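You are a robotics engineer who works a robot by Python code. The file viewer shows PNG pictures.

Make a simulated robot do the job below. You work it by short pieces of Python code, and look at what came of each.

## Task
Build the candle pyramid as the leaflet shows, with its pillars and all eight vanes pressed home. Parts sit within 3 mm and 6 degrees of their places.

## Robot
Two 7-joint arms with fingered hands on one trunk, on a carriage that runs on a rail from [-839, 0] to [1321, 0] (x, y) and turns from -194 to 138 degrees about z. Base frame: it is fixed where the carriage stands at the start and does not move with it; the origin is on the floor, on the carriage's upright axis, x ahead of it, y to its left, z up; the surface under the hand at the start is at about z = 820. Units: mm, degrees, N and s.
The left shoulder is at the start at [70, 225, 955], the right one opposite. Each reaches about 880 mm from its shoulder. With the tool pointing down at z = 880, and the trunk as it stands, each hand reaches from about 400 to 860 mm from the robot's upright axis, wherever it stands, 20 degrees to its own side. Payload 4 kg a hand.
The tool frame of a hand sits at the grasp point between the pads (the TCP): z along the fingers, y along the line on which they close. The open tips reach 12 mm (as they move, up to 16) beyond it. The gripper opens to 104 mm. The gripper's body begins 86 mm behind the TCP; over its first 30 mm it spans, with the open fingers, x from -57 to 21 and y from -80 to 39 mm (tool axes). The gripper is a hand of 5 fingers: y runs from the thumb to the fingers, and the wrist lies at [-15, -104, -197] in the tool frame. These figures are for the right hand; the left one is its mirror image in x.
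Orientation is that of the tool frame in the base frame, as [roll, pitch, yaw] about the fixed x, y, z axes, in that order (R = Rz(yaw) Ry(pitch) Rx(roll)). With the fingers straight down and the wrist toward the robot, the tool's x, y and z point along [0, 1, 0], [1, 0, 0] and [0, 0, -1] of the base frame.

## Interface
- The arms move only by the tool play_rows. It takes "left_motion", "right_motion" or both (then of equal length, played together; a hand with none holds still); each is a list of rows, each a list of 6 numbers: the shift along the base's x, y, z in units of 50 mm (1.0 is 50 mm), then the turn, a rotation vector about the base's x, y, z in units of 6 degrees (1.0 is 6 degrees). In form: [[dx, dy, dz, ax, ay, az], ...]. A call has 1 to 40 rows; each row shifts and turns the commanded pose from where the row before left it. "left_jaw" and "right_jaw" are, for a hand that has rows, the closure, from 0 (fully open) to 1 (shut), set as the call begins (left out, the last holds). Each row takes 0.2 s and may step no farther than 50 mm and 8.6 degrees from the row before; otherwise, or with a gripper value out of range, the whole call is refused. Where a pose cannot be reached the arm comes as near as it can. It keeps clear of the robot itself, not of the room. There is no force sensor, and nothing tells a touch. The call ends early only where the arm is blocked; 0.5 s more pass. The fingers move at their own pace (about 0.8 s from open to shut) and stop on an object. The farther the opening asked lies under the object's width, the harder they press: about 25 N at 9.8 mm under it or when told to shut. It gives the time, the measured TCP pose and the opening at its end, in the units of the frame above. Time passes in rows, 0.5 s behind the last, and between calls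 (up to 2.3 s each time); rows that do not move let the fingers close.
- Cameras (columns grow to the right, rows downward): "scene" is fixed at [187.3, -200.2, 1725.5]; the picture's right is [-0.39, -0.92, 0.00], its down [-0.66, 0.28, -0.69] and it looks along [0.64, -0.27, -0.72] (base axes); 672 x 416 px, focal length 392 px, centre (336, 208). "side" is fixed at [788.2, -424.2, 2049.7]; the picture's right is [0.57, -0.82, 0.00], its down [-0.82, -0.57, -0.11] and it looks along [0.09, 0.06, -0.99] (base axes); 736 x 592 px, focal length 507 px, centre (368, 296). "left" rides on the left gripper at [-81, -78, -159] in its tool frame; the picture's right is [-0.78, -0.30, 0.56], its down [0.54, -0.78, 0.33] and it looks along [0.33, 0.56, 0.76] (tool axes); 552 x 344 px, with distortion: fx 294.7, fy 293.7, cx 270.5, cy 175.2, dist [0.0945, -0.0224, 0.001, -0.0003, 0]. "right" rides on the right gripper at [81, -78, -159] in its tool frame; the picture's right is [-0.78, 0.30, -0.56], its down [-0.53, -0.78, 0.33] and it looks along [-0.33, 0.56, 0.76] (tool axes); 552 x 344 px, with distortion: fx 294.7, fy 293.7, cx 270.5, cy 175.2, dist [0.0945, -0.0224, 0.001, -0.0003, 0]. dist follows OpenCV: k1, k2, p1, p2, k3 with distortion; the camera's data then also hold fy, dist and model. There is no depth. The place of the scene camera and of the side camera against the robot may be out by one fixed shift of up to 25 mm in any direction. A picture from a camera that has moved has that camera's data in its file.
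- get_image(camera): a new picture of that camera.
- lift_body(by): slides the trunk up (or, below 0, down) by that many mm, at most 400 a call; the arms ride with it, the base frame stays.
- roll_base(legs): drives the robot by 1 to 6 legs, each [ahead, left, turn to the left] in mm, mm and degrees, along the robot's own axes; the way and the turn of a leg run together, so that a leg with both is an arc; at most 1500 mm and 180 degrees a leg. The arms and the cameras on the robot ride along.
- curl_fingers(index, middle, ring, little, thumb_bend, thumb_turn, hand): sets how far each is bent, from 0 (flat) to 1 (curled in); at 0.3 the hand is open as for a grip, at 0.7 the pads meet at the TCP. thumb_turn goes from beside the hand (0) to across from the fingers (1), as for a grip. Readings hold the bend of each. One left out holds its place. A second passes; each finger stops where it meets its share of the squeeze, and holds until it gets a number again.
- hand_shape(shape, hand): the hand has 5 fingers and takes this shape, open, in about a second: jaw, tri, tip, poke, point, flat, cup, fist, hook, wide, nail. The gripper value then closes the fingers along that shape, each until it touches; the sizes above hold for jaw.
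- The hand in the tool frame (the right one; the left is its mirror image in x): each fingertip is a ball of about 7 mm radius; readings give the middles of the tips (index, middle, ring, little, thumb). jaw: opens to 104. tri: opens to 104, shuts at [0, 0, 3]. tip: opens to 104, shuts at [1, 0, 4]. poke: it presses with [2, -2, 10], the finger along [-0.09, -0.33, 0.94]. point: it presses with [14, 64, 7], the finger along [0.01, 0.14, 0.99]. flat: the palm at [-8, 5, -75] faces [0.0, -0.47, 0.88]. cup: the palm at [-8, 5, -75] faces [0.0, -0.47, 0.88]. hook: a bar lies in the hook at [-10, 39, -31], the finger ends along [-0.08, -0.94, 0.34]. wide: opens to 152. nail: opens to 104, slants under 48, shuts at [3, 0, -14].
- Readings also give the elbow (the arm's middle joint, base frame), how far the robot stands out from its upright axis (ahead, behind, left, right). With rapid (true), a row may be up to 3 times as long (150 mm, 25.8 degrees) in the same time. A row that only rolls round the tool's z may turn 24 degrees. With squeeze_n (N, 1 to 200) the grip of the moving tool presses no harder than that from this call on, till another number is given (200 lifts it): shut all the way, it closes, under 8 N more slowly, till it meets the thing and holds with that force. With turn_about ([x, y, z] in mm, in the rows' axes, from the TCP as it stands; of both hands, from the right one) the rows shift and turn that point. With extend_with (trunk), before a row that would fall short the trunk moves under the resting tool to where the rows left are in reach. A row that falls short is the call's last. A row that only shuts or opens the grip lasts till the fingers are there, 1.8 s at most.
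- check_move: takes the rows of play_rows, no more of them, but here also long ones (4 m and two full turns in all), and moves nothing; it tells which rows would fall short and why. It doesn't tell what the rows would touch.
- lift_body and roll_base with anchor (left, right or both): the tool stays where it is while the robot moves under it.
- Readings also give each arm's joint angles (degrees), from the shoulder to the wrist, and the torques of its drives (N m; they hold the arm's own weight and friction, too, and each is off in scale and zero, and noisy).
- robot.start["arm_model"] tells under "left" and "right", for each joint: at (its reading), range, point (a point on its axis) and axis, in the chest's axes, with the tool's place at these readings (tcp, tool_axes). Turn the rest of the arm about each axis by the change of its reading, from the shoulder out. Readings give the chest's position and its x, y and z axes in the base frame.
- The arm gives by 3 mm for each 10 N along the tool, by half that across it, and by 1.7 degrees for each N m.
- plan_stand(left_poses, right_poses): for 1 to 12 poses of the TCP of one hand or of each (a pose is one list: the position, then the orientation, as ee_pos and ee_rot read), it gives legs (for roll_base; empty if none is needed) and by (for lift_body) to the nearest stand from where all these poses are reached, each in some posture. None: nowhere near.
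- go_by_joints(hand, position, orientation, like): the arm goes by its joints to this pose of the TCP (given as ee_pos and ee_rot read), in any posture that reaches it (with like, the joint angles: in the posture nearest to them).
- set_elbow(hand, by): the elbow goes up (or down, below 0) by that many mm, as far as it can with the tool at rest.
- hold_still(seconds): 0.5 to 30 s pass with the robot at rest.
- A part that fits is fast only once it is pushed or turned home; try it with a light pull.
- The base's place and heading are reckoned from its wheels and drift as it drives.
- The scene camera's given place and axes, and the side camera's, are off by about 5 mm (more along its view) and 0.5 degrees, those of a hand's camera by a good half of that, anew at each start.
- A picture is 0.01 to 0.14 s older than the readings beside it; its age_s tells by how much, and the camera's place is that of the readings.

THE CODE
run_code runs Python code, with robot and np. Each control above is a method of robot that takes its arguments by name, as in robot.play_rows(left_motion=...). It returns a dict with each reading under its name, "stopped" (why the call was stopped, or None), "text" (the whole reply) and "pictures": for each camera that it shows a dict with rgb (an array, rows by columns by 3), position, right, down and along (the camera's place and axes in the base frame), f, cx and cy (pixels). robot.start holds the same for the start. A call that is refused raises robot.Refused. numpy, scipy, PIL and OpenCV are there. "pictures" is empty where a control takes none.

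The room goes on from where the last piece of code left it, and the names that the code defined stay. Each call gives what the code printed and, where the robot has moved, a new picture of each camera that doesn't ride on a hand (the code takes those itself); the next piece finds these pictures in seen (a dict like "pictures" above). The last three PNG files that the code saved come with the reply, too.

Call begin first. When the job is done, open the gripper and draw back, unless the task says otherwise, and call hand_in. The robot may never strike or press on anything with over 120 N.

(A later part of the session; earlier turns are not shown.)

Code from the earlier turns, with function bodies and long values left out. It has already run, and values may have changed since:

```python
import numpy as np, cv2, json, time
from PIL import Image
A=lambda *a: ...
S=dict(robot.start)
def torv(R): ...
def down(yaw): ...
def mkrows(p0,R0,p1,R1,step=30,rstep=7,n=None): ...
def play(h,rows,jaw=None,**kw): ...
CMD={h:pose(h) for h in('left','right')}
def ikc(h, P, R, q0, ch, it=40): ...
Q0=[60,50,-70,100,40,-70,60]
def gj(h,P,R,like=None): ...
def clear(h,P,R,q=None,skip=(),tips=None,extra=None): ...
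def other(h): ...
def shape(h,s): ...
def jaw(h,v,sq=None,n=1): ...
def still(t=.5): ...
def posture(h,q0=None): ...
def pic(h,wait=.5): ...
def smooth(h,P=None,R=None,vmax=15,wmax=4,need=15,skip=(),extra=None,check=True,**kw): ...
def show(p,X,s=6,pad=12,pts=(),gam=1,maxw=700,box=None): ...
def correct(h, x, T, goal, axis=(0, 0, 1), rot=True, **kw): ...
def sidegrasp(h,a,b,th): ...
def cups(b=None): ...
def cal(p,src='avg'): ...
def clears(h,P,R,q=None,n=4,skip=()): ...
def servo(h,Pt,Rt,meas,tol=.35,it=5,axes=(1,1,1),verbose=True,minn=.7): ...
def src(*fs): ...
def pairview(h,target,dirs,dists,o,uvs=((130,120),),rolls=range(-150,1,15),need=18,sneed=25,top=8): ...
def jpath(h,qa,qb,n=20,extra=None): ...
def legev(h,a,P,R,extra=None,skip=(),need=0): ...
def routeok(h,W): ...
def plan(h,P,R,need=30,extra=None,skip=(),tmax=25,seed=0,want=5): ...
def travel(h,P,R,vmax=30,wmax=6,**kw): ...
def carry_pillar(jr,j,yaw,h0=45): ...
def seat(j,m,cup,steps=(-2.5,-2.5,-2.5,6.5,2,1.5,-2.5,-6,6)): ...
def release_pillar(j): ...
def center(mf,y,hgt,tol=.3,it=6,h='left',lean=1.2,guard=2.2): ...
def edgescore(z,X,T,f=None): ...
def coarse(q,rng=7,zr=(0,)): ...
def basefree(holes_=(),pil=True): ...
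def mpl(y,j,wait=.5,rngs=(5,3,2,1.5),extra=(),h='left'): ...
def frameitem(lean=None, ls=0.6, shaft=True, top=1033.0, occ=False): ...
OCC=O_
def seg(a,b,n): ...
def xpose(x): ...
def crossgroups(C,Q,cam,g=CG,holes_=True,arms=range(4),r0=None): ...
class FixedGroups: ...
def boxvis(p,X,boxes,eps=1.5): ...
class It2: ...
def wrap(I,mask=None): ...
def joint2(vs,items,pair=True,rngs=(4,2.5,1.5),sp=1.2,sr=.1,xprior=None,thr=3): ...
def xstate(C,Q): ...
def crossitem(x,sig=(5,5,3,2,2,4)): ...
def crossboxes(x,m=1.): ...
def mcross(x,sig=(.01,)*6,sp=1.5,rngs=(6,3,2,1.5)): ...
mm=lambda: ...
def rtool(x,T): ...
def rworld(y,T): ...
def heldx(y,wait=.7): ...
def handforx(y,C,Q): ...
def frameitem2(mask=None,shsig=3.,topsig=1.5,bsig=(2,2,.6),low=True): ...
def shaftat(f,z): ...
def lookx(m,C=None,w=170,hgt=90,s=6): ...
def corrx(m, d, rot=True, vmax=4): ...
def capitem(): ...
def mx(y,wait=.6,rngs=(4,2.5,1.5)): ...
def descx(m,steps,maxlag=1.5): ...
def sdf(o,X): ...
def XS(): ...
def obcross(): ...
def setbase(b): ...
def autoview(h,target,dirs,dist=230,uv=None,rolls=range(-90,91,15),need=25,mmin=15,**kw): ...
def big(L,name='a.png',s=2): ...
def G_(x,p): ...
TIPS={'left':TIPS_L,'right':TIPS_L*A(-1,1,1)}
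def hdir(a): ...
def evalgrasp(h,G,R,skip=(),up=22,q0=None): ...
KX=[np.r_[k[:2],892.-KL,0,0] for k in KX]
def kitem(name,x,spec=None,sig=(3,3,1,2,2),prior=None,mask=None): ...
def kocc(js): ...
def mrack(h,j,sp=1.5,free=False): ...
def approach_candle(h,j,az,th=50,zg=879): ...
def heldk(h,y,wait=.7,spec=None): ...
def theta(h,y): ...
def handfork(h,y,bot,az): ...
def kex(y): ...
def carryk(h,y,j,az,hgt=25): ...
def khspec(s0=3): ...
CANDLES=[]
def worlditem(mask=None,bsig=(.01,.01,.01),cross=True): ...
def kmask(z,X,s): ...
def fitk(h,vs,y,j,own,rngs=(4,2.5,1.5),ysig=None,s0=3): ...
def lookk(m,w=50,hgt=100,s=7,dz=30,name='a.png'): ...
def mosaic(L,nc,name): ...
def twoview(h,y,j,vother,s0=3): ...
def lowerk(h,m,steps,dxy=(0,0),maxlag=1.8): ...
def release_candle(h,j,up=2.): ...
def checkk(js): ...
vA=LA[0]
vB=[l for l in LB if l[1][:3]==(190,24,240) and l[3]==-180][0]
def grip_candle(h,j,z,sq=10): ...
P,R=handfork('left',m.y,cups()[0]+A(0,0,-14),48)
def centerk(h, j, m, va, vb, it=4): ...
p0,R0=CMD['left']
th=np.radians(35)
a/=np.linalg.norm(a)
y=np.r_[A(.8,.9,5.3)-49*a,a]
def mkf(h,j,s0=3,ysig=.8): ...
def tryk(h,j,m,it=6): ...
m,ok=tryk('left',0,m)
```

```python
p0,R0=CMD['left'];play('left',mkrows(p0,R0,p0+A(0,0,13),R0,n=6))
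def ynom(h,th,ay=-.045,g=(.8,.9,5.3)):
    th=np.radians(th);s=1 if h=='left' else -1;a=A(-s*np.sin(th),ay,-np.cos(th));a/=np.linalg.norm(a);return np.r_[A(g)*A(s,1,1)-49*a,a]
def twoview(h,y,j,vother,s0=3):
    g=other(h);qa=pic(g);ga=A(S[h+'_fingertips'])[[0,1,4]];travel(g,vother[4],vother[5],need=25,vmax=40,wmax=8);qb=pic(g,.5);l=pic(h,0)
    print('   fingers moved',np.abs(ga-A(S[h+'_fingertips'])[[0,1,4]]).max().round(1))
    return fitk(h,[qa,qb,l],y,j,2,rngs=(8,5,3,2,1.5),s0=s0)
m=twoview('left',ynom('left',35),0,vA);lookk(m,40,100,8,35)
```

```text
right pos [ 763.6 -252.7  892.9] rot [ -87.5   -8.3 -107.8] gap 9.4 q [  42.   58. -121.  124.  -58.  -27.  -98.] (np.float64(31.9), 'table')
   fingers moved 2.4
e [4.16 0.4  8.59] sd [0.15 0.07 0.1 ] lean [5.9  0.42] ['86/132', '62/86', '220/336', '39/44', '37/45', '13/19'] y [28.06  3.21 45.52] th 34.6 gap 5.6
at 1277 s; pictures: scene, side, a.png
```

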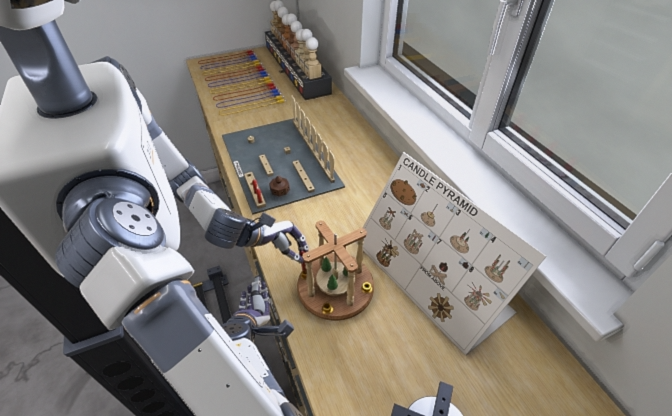

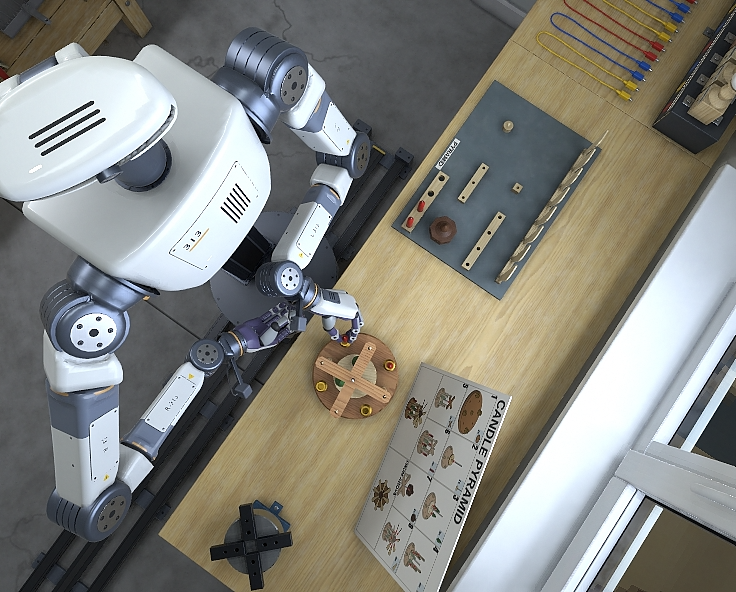

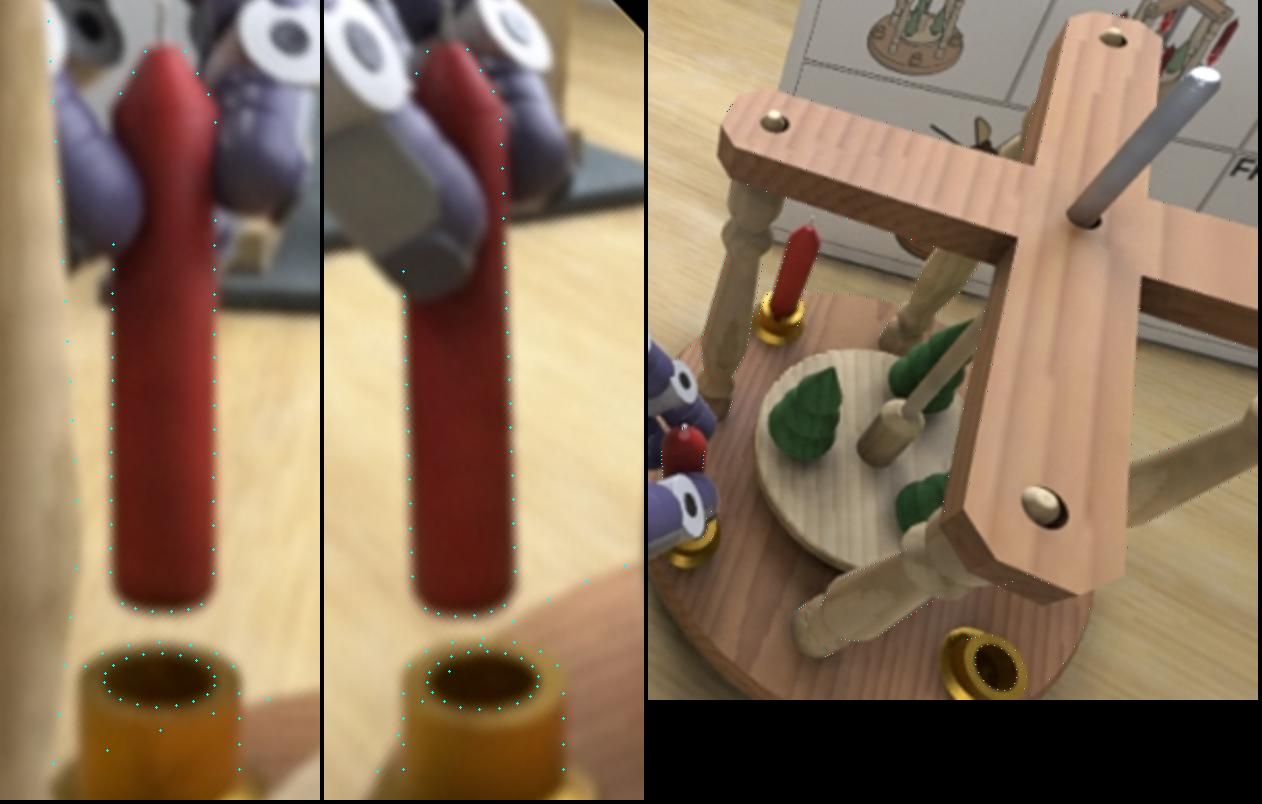

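```python
correct('left',m.x,m.T,m.goal+A(0,0,8),vmax=3)
m=twoview('left',m.y,0,vB)
if np.linalg.norm(m.e[:2])>.8:
    p0,R0=CMD['left'];play('left',mkrows(p0,R0,p0-np.r_[m.e[:2],0],R0,n=2));m=twoview('left',m.y,0,vA)
lookk(m,40,100,8,35);mosaic([np.asarray(Image.open('a.png'))],1,'b.png')
if np.linalg.norm(m.e[:2])<1.2: dz,lag=lowerk('left',m,[m.e[2]+3,4,4],-m.e[:2])
```

```text
right pos [ 697.4 -285.8  913.3] rot [-83.4   5.  -74.2] gap 9.4 q [  28.   65.  -76.  106.  -54.   49. -102.] (np.float64(34.0), 'table')
   fingers moved 0.0
e [-0.22 -0.29  7.78] sd [0.14 0.07 0.1 ] lean [ 0.43 -0.64] ['57/79', '92/132', '231/337', '39/45', '38/43', '14/23'] y [28.24  2.88 45.53] th 34.6 gap 5.6
down 10.8 lag 0.72 side 0.16 cc 0.96 cup [ 0.04 -0.37  0.97] hand -9.2 gap 5.6
down 14.8 lag 0.10 side 0.07 cc 0.94 cup [ 0.04 -0.36  0.97] hand -14.2 gap 5.6
down 18.8 lag 1.62 side -0.11 cc 0.89 cup [ 0.05 -0.34  0.97] hand -16.9 gap 5.6
at 1287 s; pictures: scene, side, b.png, a.png
```

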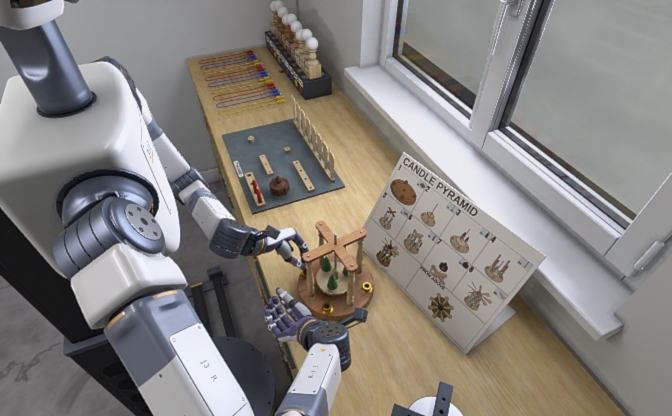

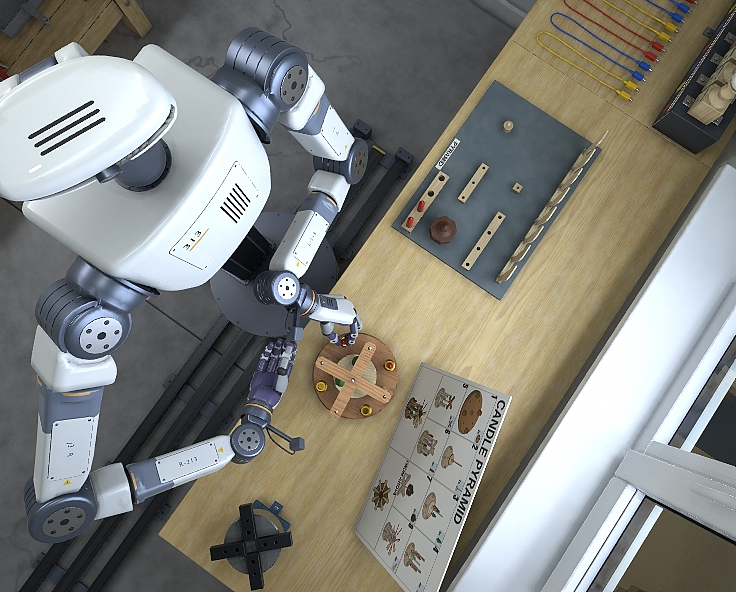

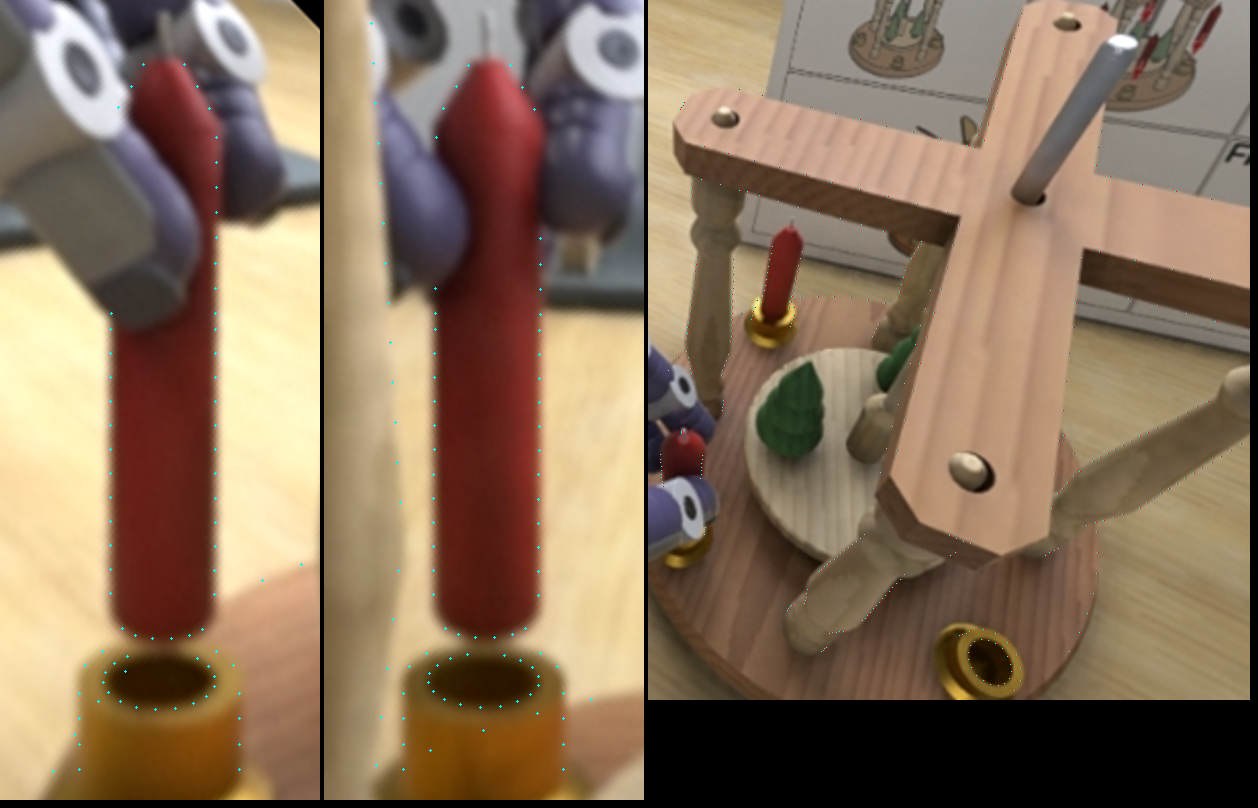

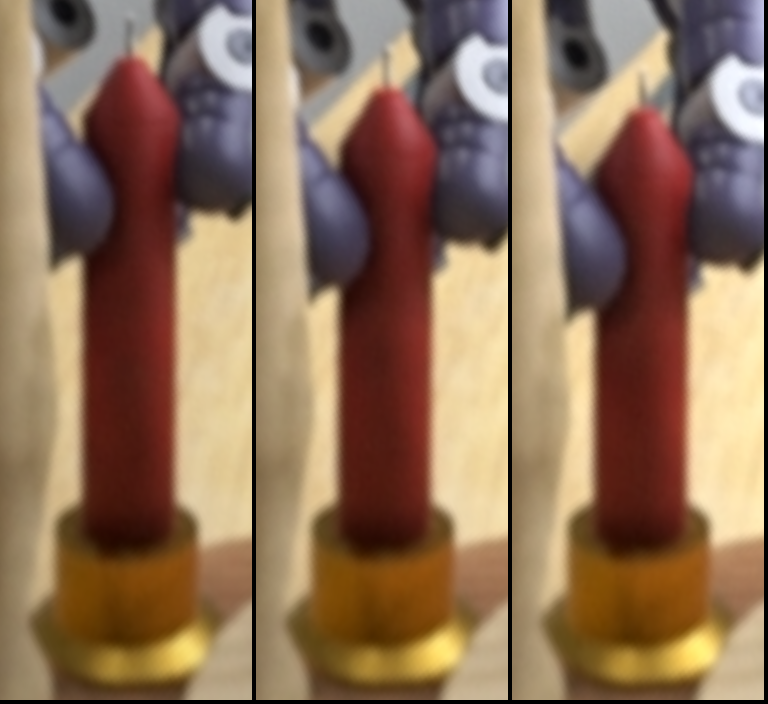

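```python
p0,R0=CMD['left'];play('left',mkrows(p0,R0,p0+A(0,0,-6),R0,n=6));still(.5);print(CMD['left'][0],S['left_ee_pos'])
release_candle('left',0,1.5);checkk([0,3])
```

```text
[ 776.86 -372.35  892.11] [776.7, -372.2, 894.9]
candle 0 bottom [  0.43   0.02 -13.61] lean % [-1.47  0.05] sd [0.11 0.1  0.23 0.2  0.2 ]
candle 3 bottom [  0.22   0.34 -12.02] lean % [-0.14  3.68] sd [0.14 0.48 1.42 0.44 2.2 ]
{'r0w': '80/133', 'l1w': '250/353', 'r0k0': '44/46', 'l1k0': '37/46', 'l1k3': '46/46'}
at 1295 s; pictures: scene, side, a.png
```

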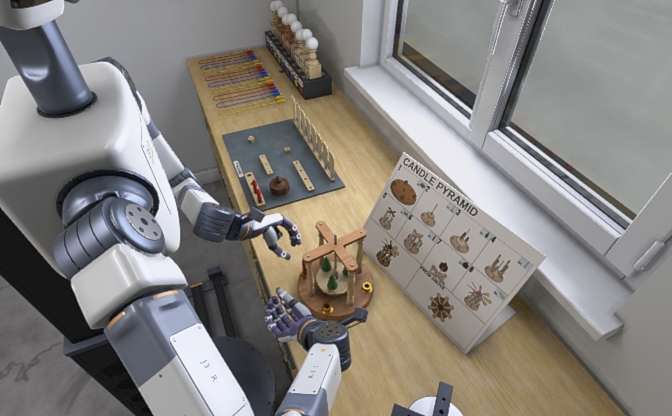

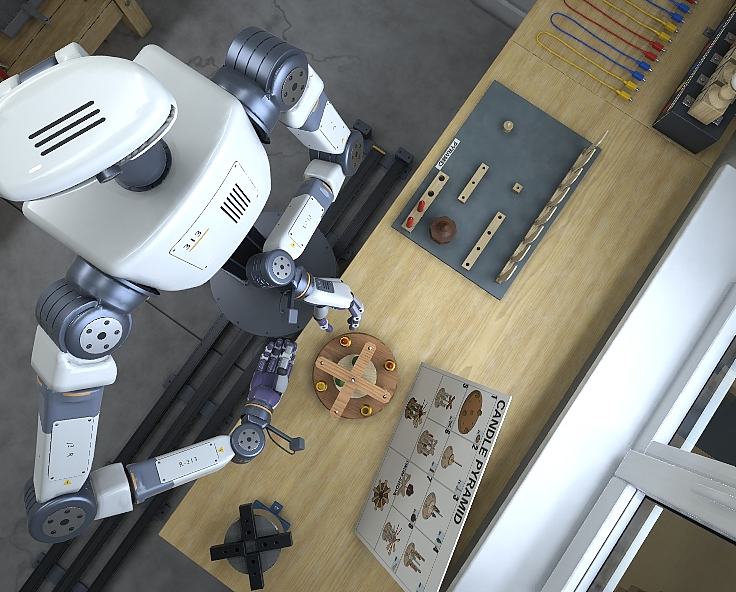

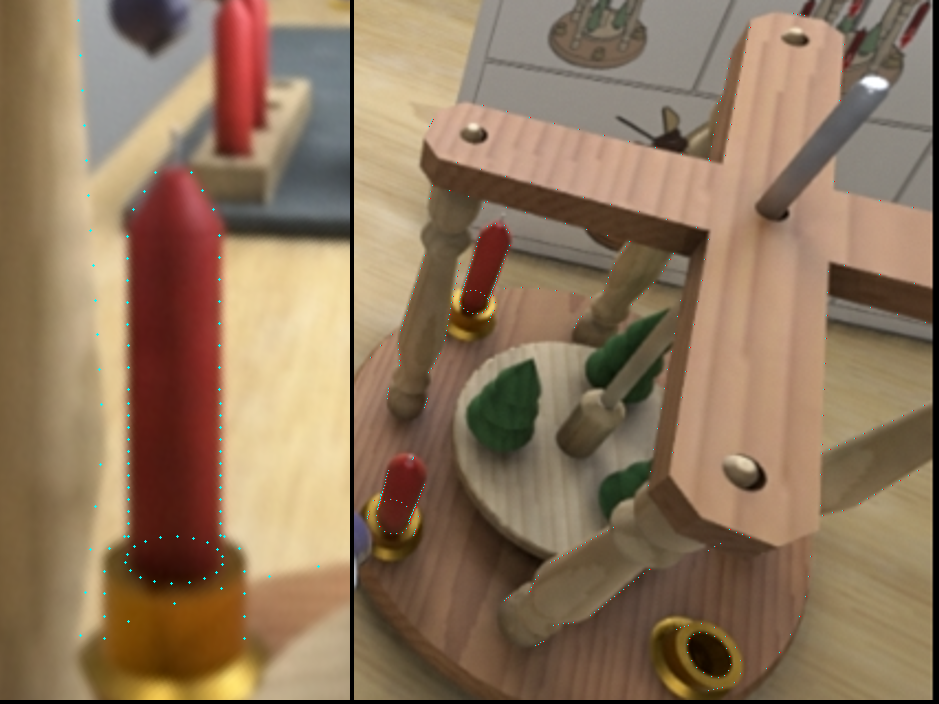

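```python
yr0=ynom('right',40)
PR={}
for j,az in((2,230),(1,140),(1,150)):
    for th in(35,45,55):
        P,R=handfork('right',ynom('right',th),cups()[j]+A(0,0,-12),az);q,mg=ikc('right',P,R,Q0,None);print(j,az,th,P,q.round(),round(mg),[(c,n) for c,n in[(float(clear('right',P,R,q,('cup%d'%j,),TIPS['right'])[0]),clear('right',P,R,q,('cup%d'%j,),TIPS['right'])[1])]]);PR[j,az,th]=(P,R,q)
uvL=((410,120),)
LA=pairview('left',cups()[2]+A(0,0,15),[(a,e) for a in(16,) for e in(15,22)],(270,310),PR[2,230,45],uvs=uvL,rolls=range(-10,196,15),top=6)
LB=pairview('left',cups()[2]+A(0,0,15),[(a,e) for a in(88,94,125) for e in(18,26)],(250,290),PR[2,230,45],uvs=uvL,rolls=range(-10,196,15),top=8)
```

```text
2 230 35 [ 671.75 -507.92  898.04] [ 42.  42. -59.  76. 105. -60. -26.] 55 [(21.1, 'P3')]
2 230 45 [ 671.22 -508.52  897.55] [ 41.  38. -55.  66. 112. -68. -30.] 47 [(22.8, 'P3')]
2 230 55 [ 670.75 -509.04  896.93] [ 43.  34. -55.  55. 119. -76. -33.] 39 [(23.8, 'P3')]
1 140 35 [ 658.28 -387.95  898.04] [-12.  43. -39. 131. -18. -66. 114.] 13 [(21.1, 'P2')]
1 140 45 [ 657.68 -387.42  897.55] [-21.  42. -33. 129. -25. -52. 122.] 15 [(22.8, 'P2')]
1 140 55 [ 657.16 -386.95  896.93] [-30.  35. -23. 125. -33. -34. 127.] 19 [(23.8, 'P2')]
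1 150 35 [ 657.94 -388.22  898.04] [ -7.  52. -44. 131. -12. -58. 114.] 13 [(17.1, 'P2')]
1 150 45 [ 657.26 -387.81  897.55] [-18.  50. -34. 128. -18. -43. 120.] 16 [(19.6, 'P2')]
1 150 55 [ 656.67 -387.43  896.93] [-28.  42. -22. 123. -21. -26. 120.] 21 [(21.5, 'P2')]
82 (16, 15, 270, (410, 120)) m12 roll35 [ 784. -571.  940.] [  75.   25. -126.   78. -116.  -40.  160.] (np.float64(19.0), 'xb') 61
126 (16, 22, 270, (410, 120)) m52 roll20 [ 787. -578.  927.] [ 47.  29. -75.  78. -34.  21.  63.] (np.float64(18.0), 'leaf') 63
87 (16, 22, 310, (410, 120)) m23 roll50 [ 799. -551.  986.] [  82.   32. -123.   92. -122.  -26.  149.] (np.float64(22.5), 'xb') 90
90 (16, 15, 310, (410, 120)) m24 roll50 [ 812. -548.  972.] [  75.   34. -122.   88. -125.  -36.  148.] (np.float64(30.7), 'xa') 96
83 (16, 15, 310, (410, 120)) m12 roll35 [ 822. -560.  950.] [  77.   30. -128.   83. -118.  -41.  160.] (np.float64(33.2), 'leaf') 98
128 (16, 22, 310, (410, 120)) m57 roll5 [ 832. -567.  918.] [ 43.  34. -71.  80. -37.  23.  79.] (np.float64(18.5), 'leaf') 105
at 1295 s; pictures: none, as the robot has not moved
```

```python
travel('left',A(1050,-520,1150),down(-90),need=35)
posture('left')
travel('right',A(760,-250,1010),CMD['right'][1],need=30)
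shape('right','tri');jaw('right',.68,sq=7);print(A(S['right_fingertips']))
Rg=sidegrasp('right',(0,0,1),hdir(180),48);Pg=A(KX[0][0],KX[0][1],879)-Rg[:,2]*58.5
print(ikc('right',Pg,Rg,Q0,None),ikc('right',Pg,Rg,S['right_joint angles'],None),np.linalg.norm(torv(Rg@CMD['right'][1].T)))
W=plan('right',Pg,Rg,need=20)
```

```text
left pos [1049.6 -519.7 1151. ] rot [179.9   0.3   0.2] gap 35.2 q [  48.   44.  -32.  123.   45. -102.   45.] (np.float64(198.7), 'v0')
left pos [1050.6 -518.9 1148.8] rot [-179.9    0.     0.1] gap 35.2 q [ 92.  61. -88. 123.  60. -75.  65.] None elbow [1336.6, -249.0, 1334.6]
right pos [ 759.6 -250.  1009.3] rot [-83.5   4.9 -74.4] gap 9.4 q [ 34.  68. -77. 129. -68.  41. -76.] (np.float64(61.0), 'xa')
[[  9.3  23.9   4.1]
 [ -8.2  23.4   3.9]
 [-25.3  -6.8 -56.2]
 [-35.7  -7.3 -61.8]
 [ -0.8 -22.8   2.1]]
(array([ 22.82,   6.65, -82.24, 103.19, -18.06, -57.34, 112.8 ]), np.float64(29.649194699843022)) (array([  87.88,  -22.  , -136.27,  103.32, -163.  ,   66.4 ,    5.7 ]), np.float64(-29.85685518869991)) 100.37998197066932
Traceback (most recent call last):
  File "code197", line 7, in <module>
    W=plan('right',Pg,Rg,need=20)
  File "code120", line 32, in plan
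    raise RuntimeError('no plan %d %d'%(k,len(out)))
RuntimeError: no plan 195 0
at 1306 s; pictures: scene, side
```

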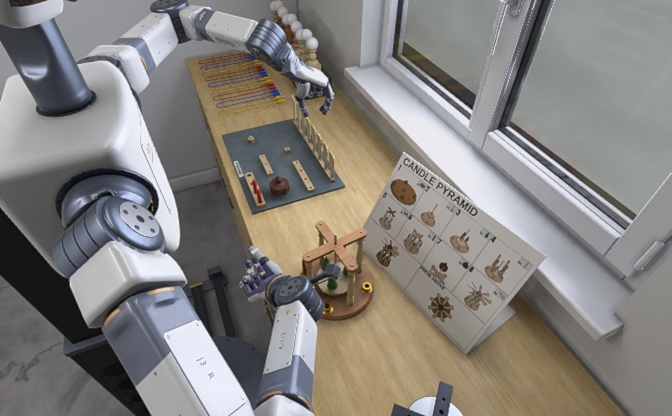

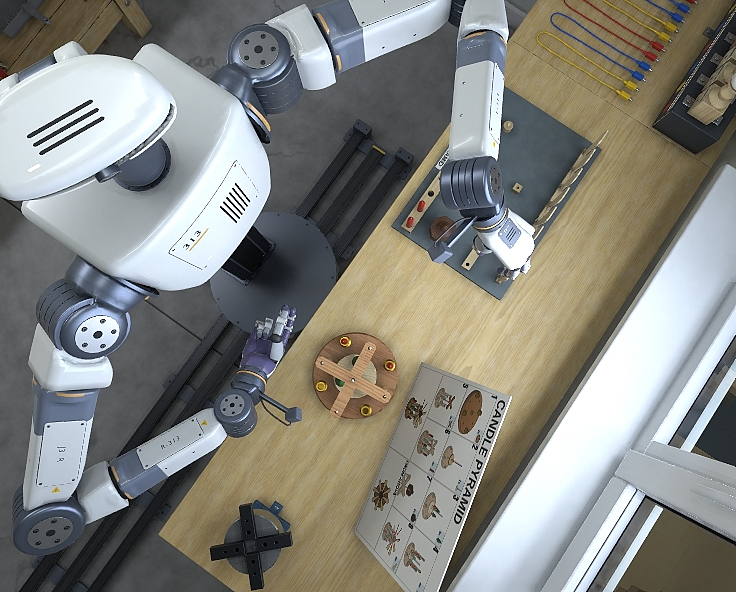

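```python
travel('right',A(560,-430,1210),CMD['right'][1],need=40)
Pn,Rn=A(620,-480,1200),sidegrasp('right',(0,0,1),hdir(200),35);qn,mg=ikc('right',Pn,Rn,Q0,None);print(qn,mg,jpath('right',S['right_joint angles'],qn))
assert jpath('right',S['right_joint angles'],qn)[0][0]>60
gj('right',Pn,Rn,qn)
W=plan('right',Pg,Rg,need=25)
```

```text
right pos [ 559.8 -430.2 1211.8] rot [-83.4   4.9 -74.4] gap 32.8 q [ 56.  75. -54.  96. -38.  92. -80.] (np.float64(181.1), 'xa')
[ 63.11  74.09 -52.9  117.27 103.13 -55.93  30.57] 26.72562182886604 ((np.float64(181.9), 'xa'), 320, 1200)
right pos [ 620.4 -478.8 1201.2] rot [179.6 -35.1  20.1] gap 32.8 q [ 63.  74. -52. 118. 103. -56.  31.] None elbow [276.8, -178.9, 1274.8]
at 1314 s; pictures: scene, side
```

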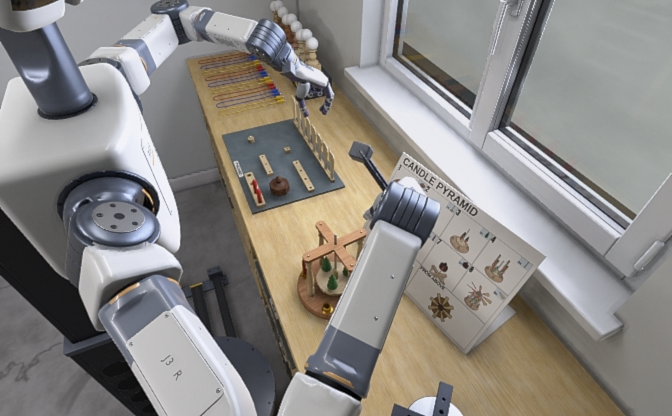

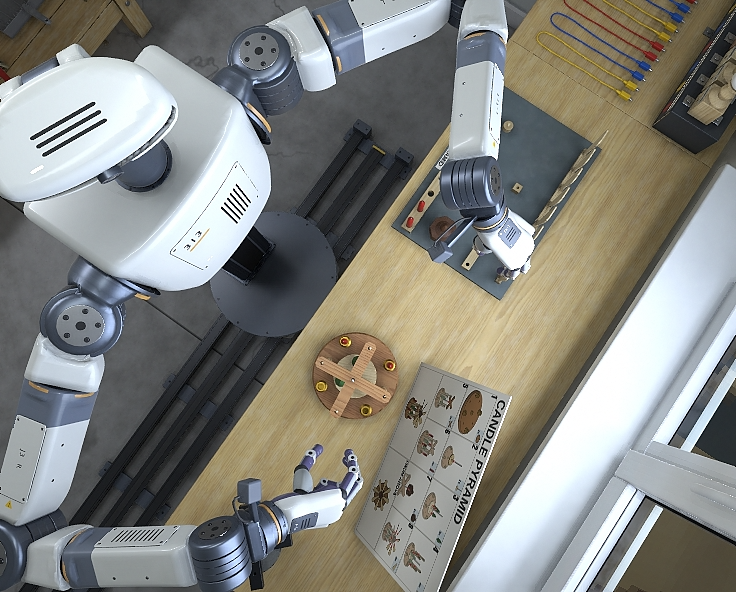

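```python
travel('right',Pg+A(-20,0,60),Rg,need=45)
z=approach_candle('right',0,180,th=48)
```

```text
right pos [1033.9 -340.3  978.1] rot [-179.9  -47.8   -0.3] gap 32.8 q [ 25.   8. -79. 114. -12. -67. 107.] (np.float64(81.9), 'k0')
right pos [1052.6 -339.8  917.3] rot [-180.   -48.    -0.2] gap 32.8 q [ 22.   6. -81. 103. -18. -58. 111.] (np.float64(30.6), 'k0')
{'r0k0': '25/32', 'r0k1': '32/34'} [ 0.39  0.1  -0.15 -0.01  0.    0.  ]
0 [-1.53 -0.42  0.   -0.76 -0.44]
1 [-1.97 -0.46 -0.   -0.62 -0.32]
((np.float64(18.9), 'hub'), np.float64(201.1))
{'r0k0': '13/30', 'r0k1': '24/34'} [-1.72  2.4   5.9   0.01 -0.01  0.22]
servo 0 [ 1.63 -2.38 -5.46] [-0.11 -0.18 -0.04] 1
Traceback (most recent call last):
  File "code199", line 2, in <module>
    z=approach_candle('right',0,180,th=48)
  File "code173", line 22, in approach_candle
    smooth(h,Pg+back*24,check=False,vmax=8);z=servo(h,Pg+back*24,Rg,mm,tol=.9,it=3)
                                              ~~~~~^^^^^^^^^^^^^^^^^^^^^^^^^^^^^^^^
  File "code89", line 8, in servo
    if np.linalg.norm(e)>6: raise RuntimeError('servo error large')
                            ^^^^^^^^^^^^^^^^^^^^^^^^^^^^^^^^^^^^^^^
RuntimeError: servo error large
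at 1324 s; pictures: scene, side
```

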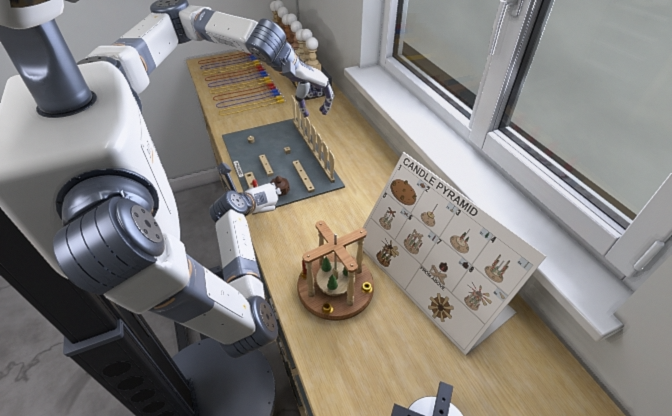

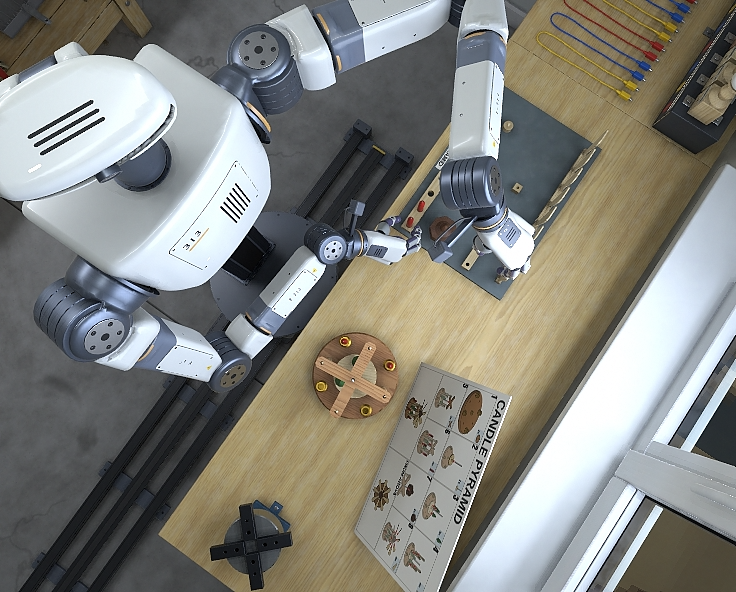

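```python
KX[0]=A(1096.3-1.8,-339.2-.5,830,0,0);KX[1]=A(1143.4-1.9,-339.1-.5,830,0,0)
def finish_approach(h,j,az,th,zg=879):
    Rg=sidegrasp(h,(0,0,1),hdir(az),th);back=-Rg[:,2];Pg=A(KX[j][0],KX[j][1],zg)-Rg@A(0,.3,3.5);mm=lambda:mrack(h,j,sp=.9)
    z=servo(h,Pg+back*24,Rg,mm,tol=.9,it=3)
    smooth(h,CMD[h][0]-back*24,check=False,vmax=6);z=servo(h,Pg,Rg,mm,tol=.7,it=3)
    Image.fromarray(show(z,z['o']['X'][0]['k%d'%j],pad=70)).save('a.png');return z
z=finish_approach('right',0,180,48)
```

```text
{'r0k0': '28/30', 'r0k1': '32/34'} [ 0.79 -0.11  0.62 -0.07 -0.01  0.02]
servo 0 [-0.68  0.36 -0.19] [-0.02 -0.22  0.17] 1
{'r0k0': '27/34', 'r0k1': '32/34'} [-0.39  0.24 -0.69 -0.07  0.04  0.05]
servo 0 [-1.22  1.08 -0.16] [ 0.01 -0.11  0.14] 1
{'r0k0': '28/34', 'r0k1': '32/34'} [-0.49 -0.89  0.55 -0.07 -0.01 -0.  ]
servo 1 [ 0.72  0.22 -0.21] [-0.07 -0.19  0.15] 1
{'r0k0': '27/34', 'r0k1': '32/34'} [-0.25 -0.19  0.59 -0.07 -0.04 -0.04]
servo 2 [-0.61 -0.31 -0.13] [-0.08 -0.16  0.19] 1
at 1329 s; pictures: scene, side, a.png
```

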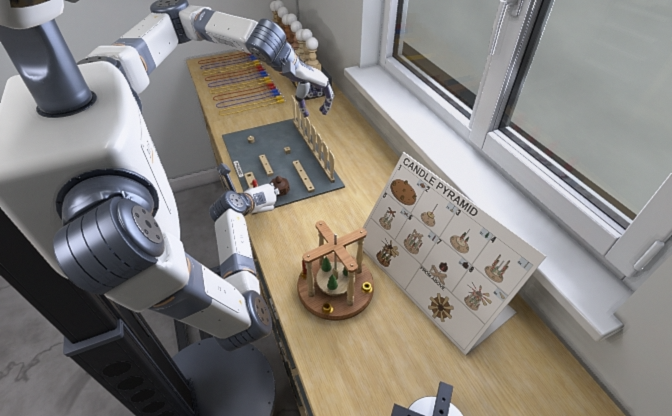

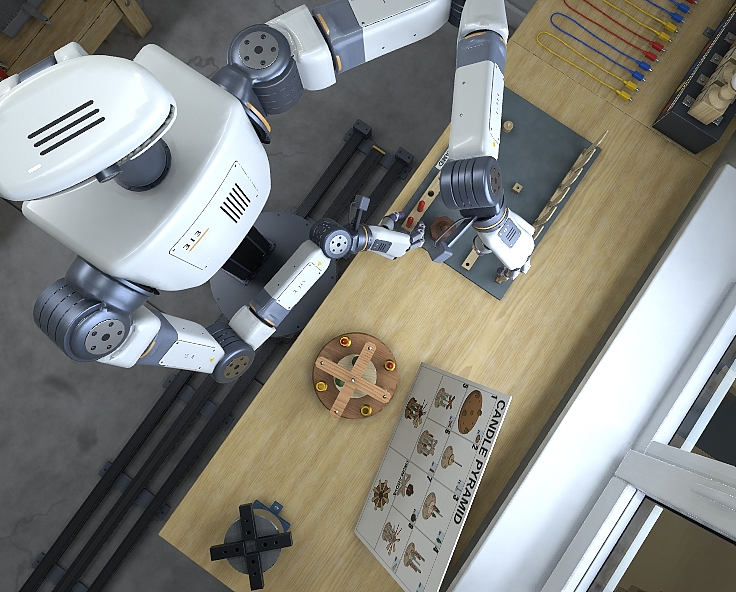

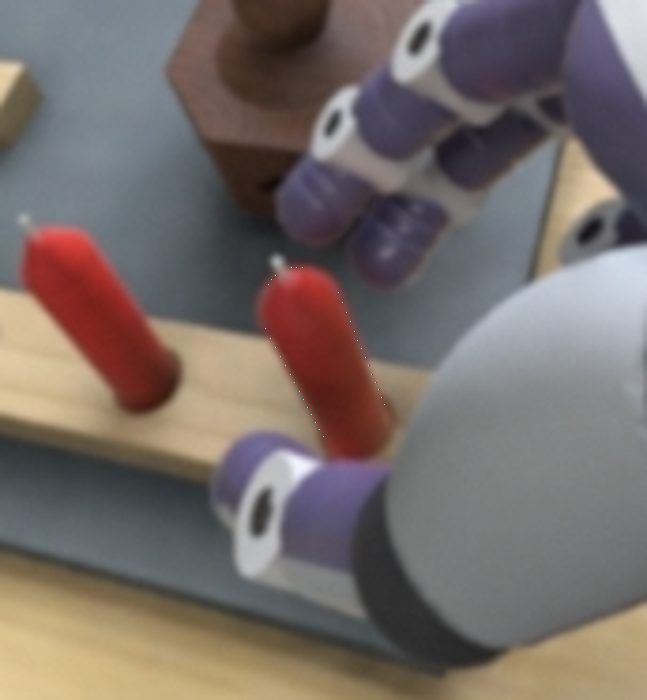

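```python
yk=grip_candle('right',0,z,sq=7);print(theta('right',yk))
yk=ynom('right',45,-.02)
p=CMD['right'][0];smooth('right',p+A(-20,0,60),vmax=12,check=False)
travel('right',A(760,-330,1085),sidegrasp('right',(0,0,1),hdir(185),45),vmax=20,need=30,extra=kex(yk))
travel('right',A(570,-490,1020),sidegrasp('right',(0,0,1),hdir(215),45),vmax=20,wmax=3.5,need=30,extra=kex(yk))
carryk('right',yk,2,230,hgt=20)
oR=(*CMD['right'],A(S['right_joint angles']))
LA=pairview('left',cups()[2]+A(0,0,15),[(a,e) for a in(16,) for e in(15,22)],(270,310),oR,uvs=uvL,rolls=range(-10,196,15),top=6)
LB=pairview('left',cups()[2]+A(0,0,15),[(a,e) for a in(88,94,125) for e in(18,26)],(250,290),oR,uvs=uvL,rolls=range(-10,196,15),top=8)
```

```text
1333.8 [-35.24   0.73  37.45] grip pt [-1.25 -0.83  5.03] lean [-2.52  3.08] {'r0k': '13/20'} 8.4 [  9.5  11.    3.4  -9.   10.4   3.7   0.  -12.4   2.9]
1337.4 [-35.85  -0.21  36.83] grip pt [-1.52 -1.25  4.74] lean [-1.47  1.92] {'r0k': '16/21'} 8.3 [  9.5  11.    3.4  -9.   10.4   3.7   0.  -12.4   2.9]
46.93424339416066
Traceback (most recent call last):
  File "code201", line 4, in <module>
    travel('right',A(760,-330,1085),sidegrasp('right',(0,0,1),hdir(185),45),vmax=20,need=30,extra=kex(yk))
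    ~~~~~~^^^^^^^^^^^^^^^^^^^^^^^^^^^^^^^^^^^^^^^^^^^^^^^^^^^^^^^^^^^^^^^^^^^^^^^^^^^^^^^^^^^^^^^^^^^^^^^^
  File "code120", line 34, in travel
    W=plan(h,P,R,**kw)
  File "code120", line 32, in plan
    raise RuntimeError('no plan %d %d'%(k,len(out)))
RuntimeError: no plan 133 0
at 1340 s; pictures: scene, side, b.png
```

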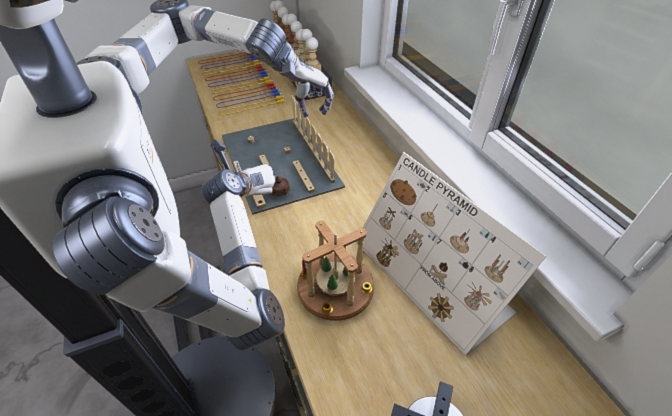

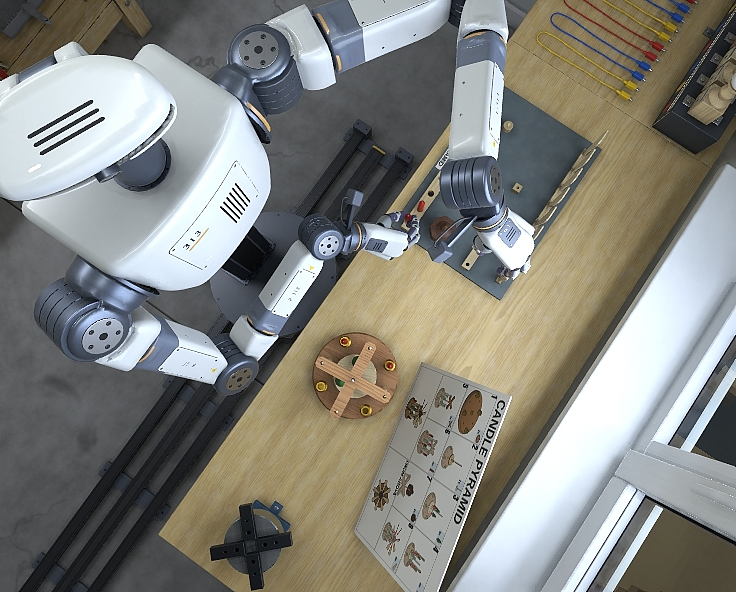

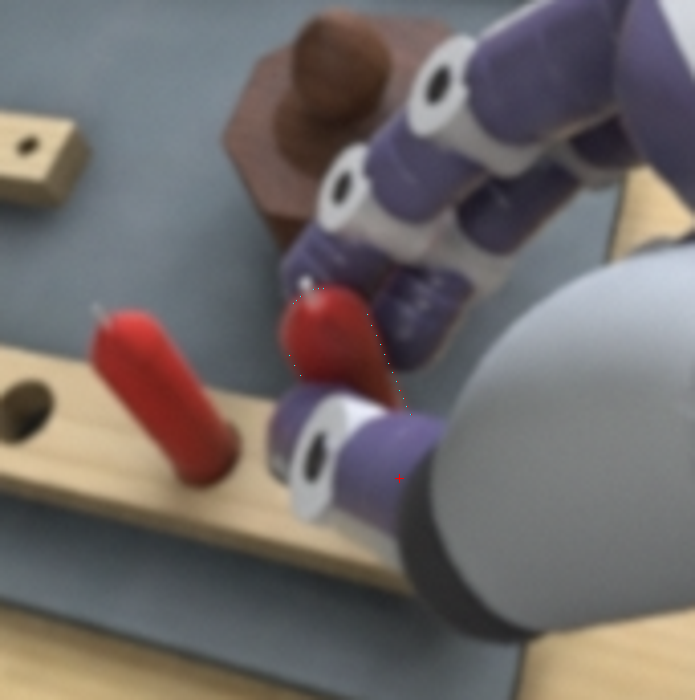

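```python
travel('right',A(900,-440,1130),sidegrasp('right',(0,0,1),hdir(190),45),vmax=20,need=30,extra=kex(yk))
travel('right',A(580,-500,1130),sidegrasp('right',(0,0,1),hdir(215),45),vmax=20,wmax=3.5,need=30,extra=kex(yk))
carryk('right',yk,2,230,hgt=20)
oR=(*CMD['right'],A(S['right_joint angles']))
LA=pairview('left',cups()[2]+A(0,0,15),[(a,e) for a in(16,) for e in(15,22)],(270,310),oR,uvs=uvL,rolls=range(-10,196,15),top=6)
LB=pairview('left',cups()[2]+A(0,0,15),[(a,e) for a in(88,94,125) for e in(18,26)],(250,290),oR,uvs=uvL,rolls=range(-10,196,15),top=8)
```

```text
right pos [ 900.6 -440.6 1129.7] rot [179.7 -45.1  10.1] gap 9.1 q [ 49.  29. -59. 128.  37. -67.  88.] (np.float64(130.5), 'xa')
right pos [ 579.5 -499.4 1130. ] rot [179.5 -45.   35.1] gap 8.2 q [ 44.  64. -39.  95. 120. -68.  -3.] (np.float64(134.0), 'xa')
right pos [ 650.2 -536.   944. ] rot [-178.1  -45.    48.5] gap 8.6 q [ 44.  38. -49.  64. 111. -75. -29.] (np.float64(45.0), 'leaf')
96 (16, 22, 270, (410, 120)) m52 roll20 [ 787. -578.  927.] [ 48.  29. -78.  78. -29.  20.  60.] (np.float64(18.0), 'leaf') 61
102 (16, 15, 270, (410, 120)) m53 roll35 [ 784. -571.  940.] [ 44.  30. -74.  78. -16.  26.  31.] (np.float64(19.0), 'xb') 58
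98 (16, 22, 310, (410, 120)) m58 roll5 [ 832. -567.  918.] [ 45.  35. -74.  80. -32.  22.  76.] (np.float64(18.5), 'leaf') 106
98 (16, 22, 310, (410, 120)) m58 roll20 [ 822. -568.  942.] [ 46.  35. -74.  84. -35.  22.  66.] (np.float64(27.0), 'leaf') 94
100 (16, 22, 310, (410, 120)) m56 roll35 [ 811. -563.  966.] [ 47.  36. -74.  88. -39.  22.  57.] (np.float64(35.8), 'xb') 83
103 (16, 15, 310, (410, 120)) m55 roll50 [ 812. -548.  972.] [ 40.  36. -69.  89. -27.  27.  27.] (np.float64(30.7), 'xa') 86
100 (88, 18, 290, (410, 120)) m11 roll125 [ 633. -416.  997.] [ 34. -12. -97.  88. -39. -90. -34.] (np.float64(19.9), 'xa') 69
117 (88, 18, 290, (410, 120)) m8 roll140 [ 611. -411.  983.] [ 25. -15. -91.  82. -45. -84. -53.] (np.float64(27.2), 'xa') 76
at 1357 s; pictures: scene, side
```

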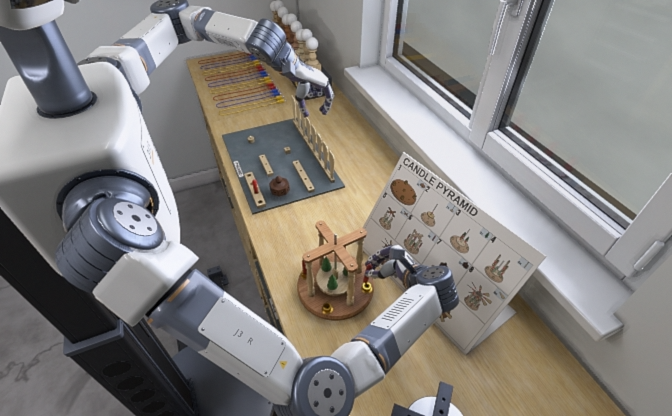

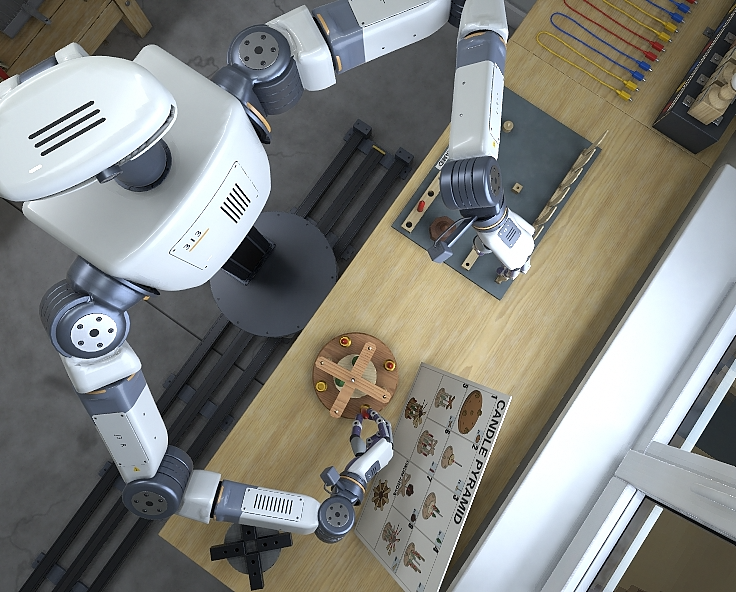

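```python
vA=[l for l in LA if l[1][:3]==(16,22,310) and l[3]==35][0]
LB=pairview('left',cups()[2]+A(0,0,15),[(a,e) for a in(90,) for e in(14,22,30)],(300,340,380),oR,uvs=((410,120),(470,170),(400,60)),rolls=range(-30,230,15),top=10,need=25)
```

```text
89 (90, 22, 300, (470, 170)) m14 roll105 [ 629. -415. 1018.] [  46.   -9. -102.   98.  -28.  -90.   -8.] (np.float64(25.0), 'xa') 75
105 (90, 14, 300, (470, 170)) m14 roll105 [ 631. -396. 1005.] [  38.   -9. -104.   94.  -44.  -88.   -9.] (np.float64(37.7), 'xb') 92
93 (90, 22, 300, (470, 170)) m11 roll120 [ 604. -410. 1004.] [ 39. -12. -97.  93. -29. -85. -28.] (np.float64(28.3), 'xa') 62
105 (90, 14, 300, (470, 170)) m12 roll120 [ 605. -392.  990.] [ 31. -11. -99.  89. -44. -82. -27.] (np.float64(43.6), 'xa') 79
110 (90, 14, 300, (410, 120)) m10 roll120 [ 639. -400.  996.] [ 29. -13. -97.  86. -49. -91. -30.] (np.float64(26.4), 'xa') 81
111 (90, 14, 300, (470, 170)) m9 roll135 [ 585. -387.  970.] [ 23. -14. -93.  84. -46. -76. -46.] (np.float64(57.1), 'xa') 87
113 (90, 22, 300, (470, 170)) m9 roll135 [ 584. -402.  985.] [ 30. -14. -92.  88. -31. -80. -49.] (np.float64(44.8), 'xa') 68
112 (90, 30, 300, (470, 170)) m8 roll135 [ 583. -418.  997.] [ 39. -15. -90.  90. -14. -84. -48.] (np.float64(36.1), 'xa') 51
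117 (90, 14, 300, (410, 120)) m7 roll135 [ 615. -397.  984.] [ 20. -16. -90.  80. -56. -83. -47.] (np.float64(41.0), 'xa') 86
129 (90, 14, 300, (400, 60)) m7 roll135 [ 631. -393. 1014.] [ 18. -16. -90.  79. -68. -86. -45.] (np.float64(28.8), 'xa') 87
at 1357 s; pictures: none, as the robot has not moved
```

```python
Cs_=list(CANDLES);CANDLES[:]=[3];Oc=list(OCC);OCC.pop()
print('two-view',m.e,m.x[3:]);ms=m
for k in(0,1):
    for th in(32,38):
        mm_=fitk('left',[cal(ms.vs[k]),cal(ms.vs[2])],ynom('left',th),0,1,rngs=(8,5,3,2,1.5),ysig=6)
CANDLES[:]=Cs_;OCC[:]=Oc
```

```text
two-view [-0.22 -0.29  7.78] [ 0.43 -0.64]
e [ 1.38 -1.    7.08] sd [0.3  0.19 0.19] lean [-4.61  1.26] ['59/78', '233/337', '37/45', '11/22'] y [29.07  4.59 45.71] th 35.7 gap 35.2
e [-3.61  1.82  7.26] sd [0.35 0.23 0.2 ] lean [ 5.49 -4.11] ['55/75', '231/337', '33/45', '11/20'] y [28.06 -1.02 46.48] th 34.1 gap 35.2
e [-0.73 -0.47  8.11] sd [0.24 0.08 0.14] lean [ 1.13 -0.31] ['90/132', '229/337', '38/44', '13/22'] y [27.67  2.62 45.54] th 34.2 gap 35.2
e [-0.8  -0.5   8.14] sd [0.24 0.08 0.14] lean [ 1.26 -0.2 ] ['90/132', '229/337', '37/43', '13/23'] y [27.6   2.58 45.55] th 34.1 gap 35.2
at 1357 s; pictures: none, as the robot has not moved
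```

```python
vB=LB[0];jaw('left',.9,sq=7)
print(ikc('left',vB[4],vB[5],S['left_joint angles'],None),np.linalg.norm(torv(vB[5]@CMD['left'][1].T)))
W=plan('left',vB[4],vB[5],need=25,tmax=40)
```

```text
(array([ 24.35,  -7.76, -85.35,  98.22, -44.7 , -76.47, -26.87]), np.float64(15.241219513371849)) 113.22049724451676
plan 42 clear 21 [[843.0, -407.0, 1194.0], [629.0, -415.0, 1018.0]] [  73.  -20. -122.   98.   -1.  -98.   20.]
at 1359 s; pictures: scene, side
```

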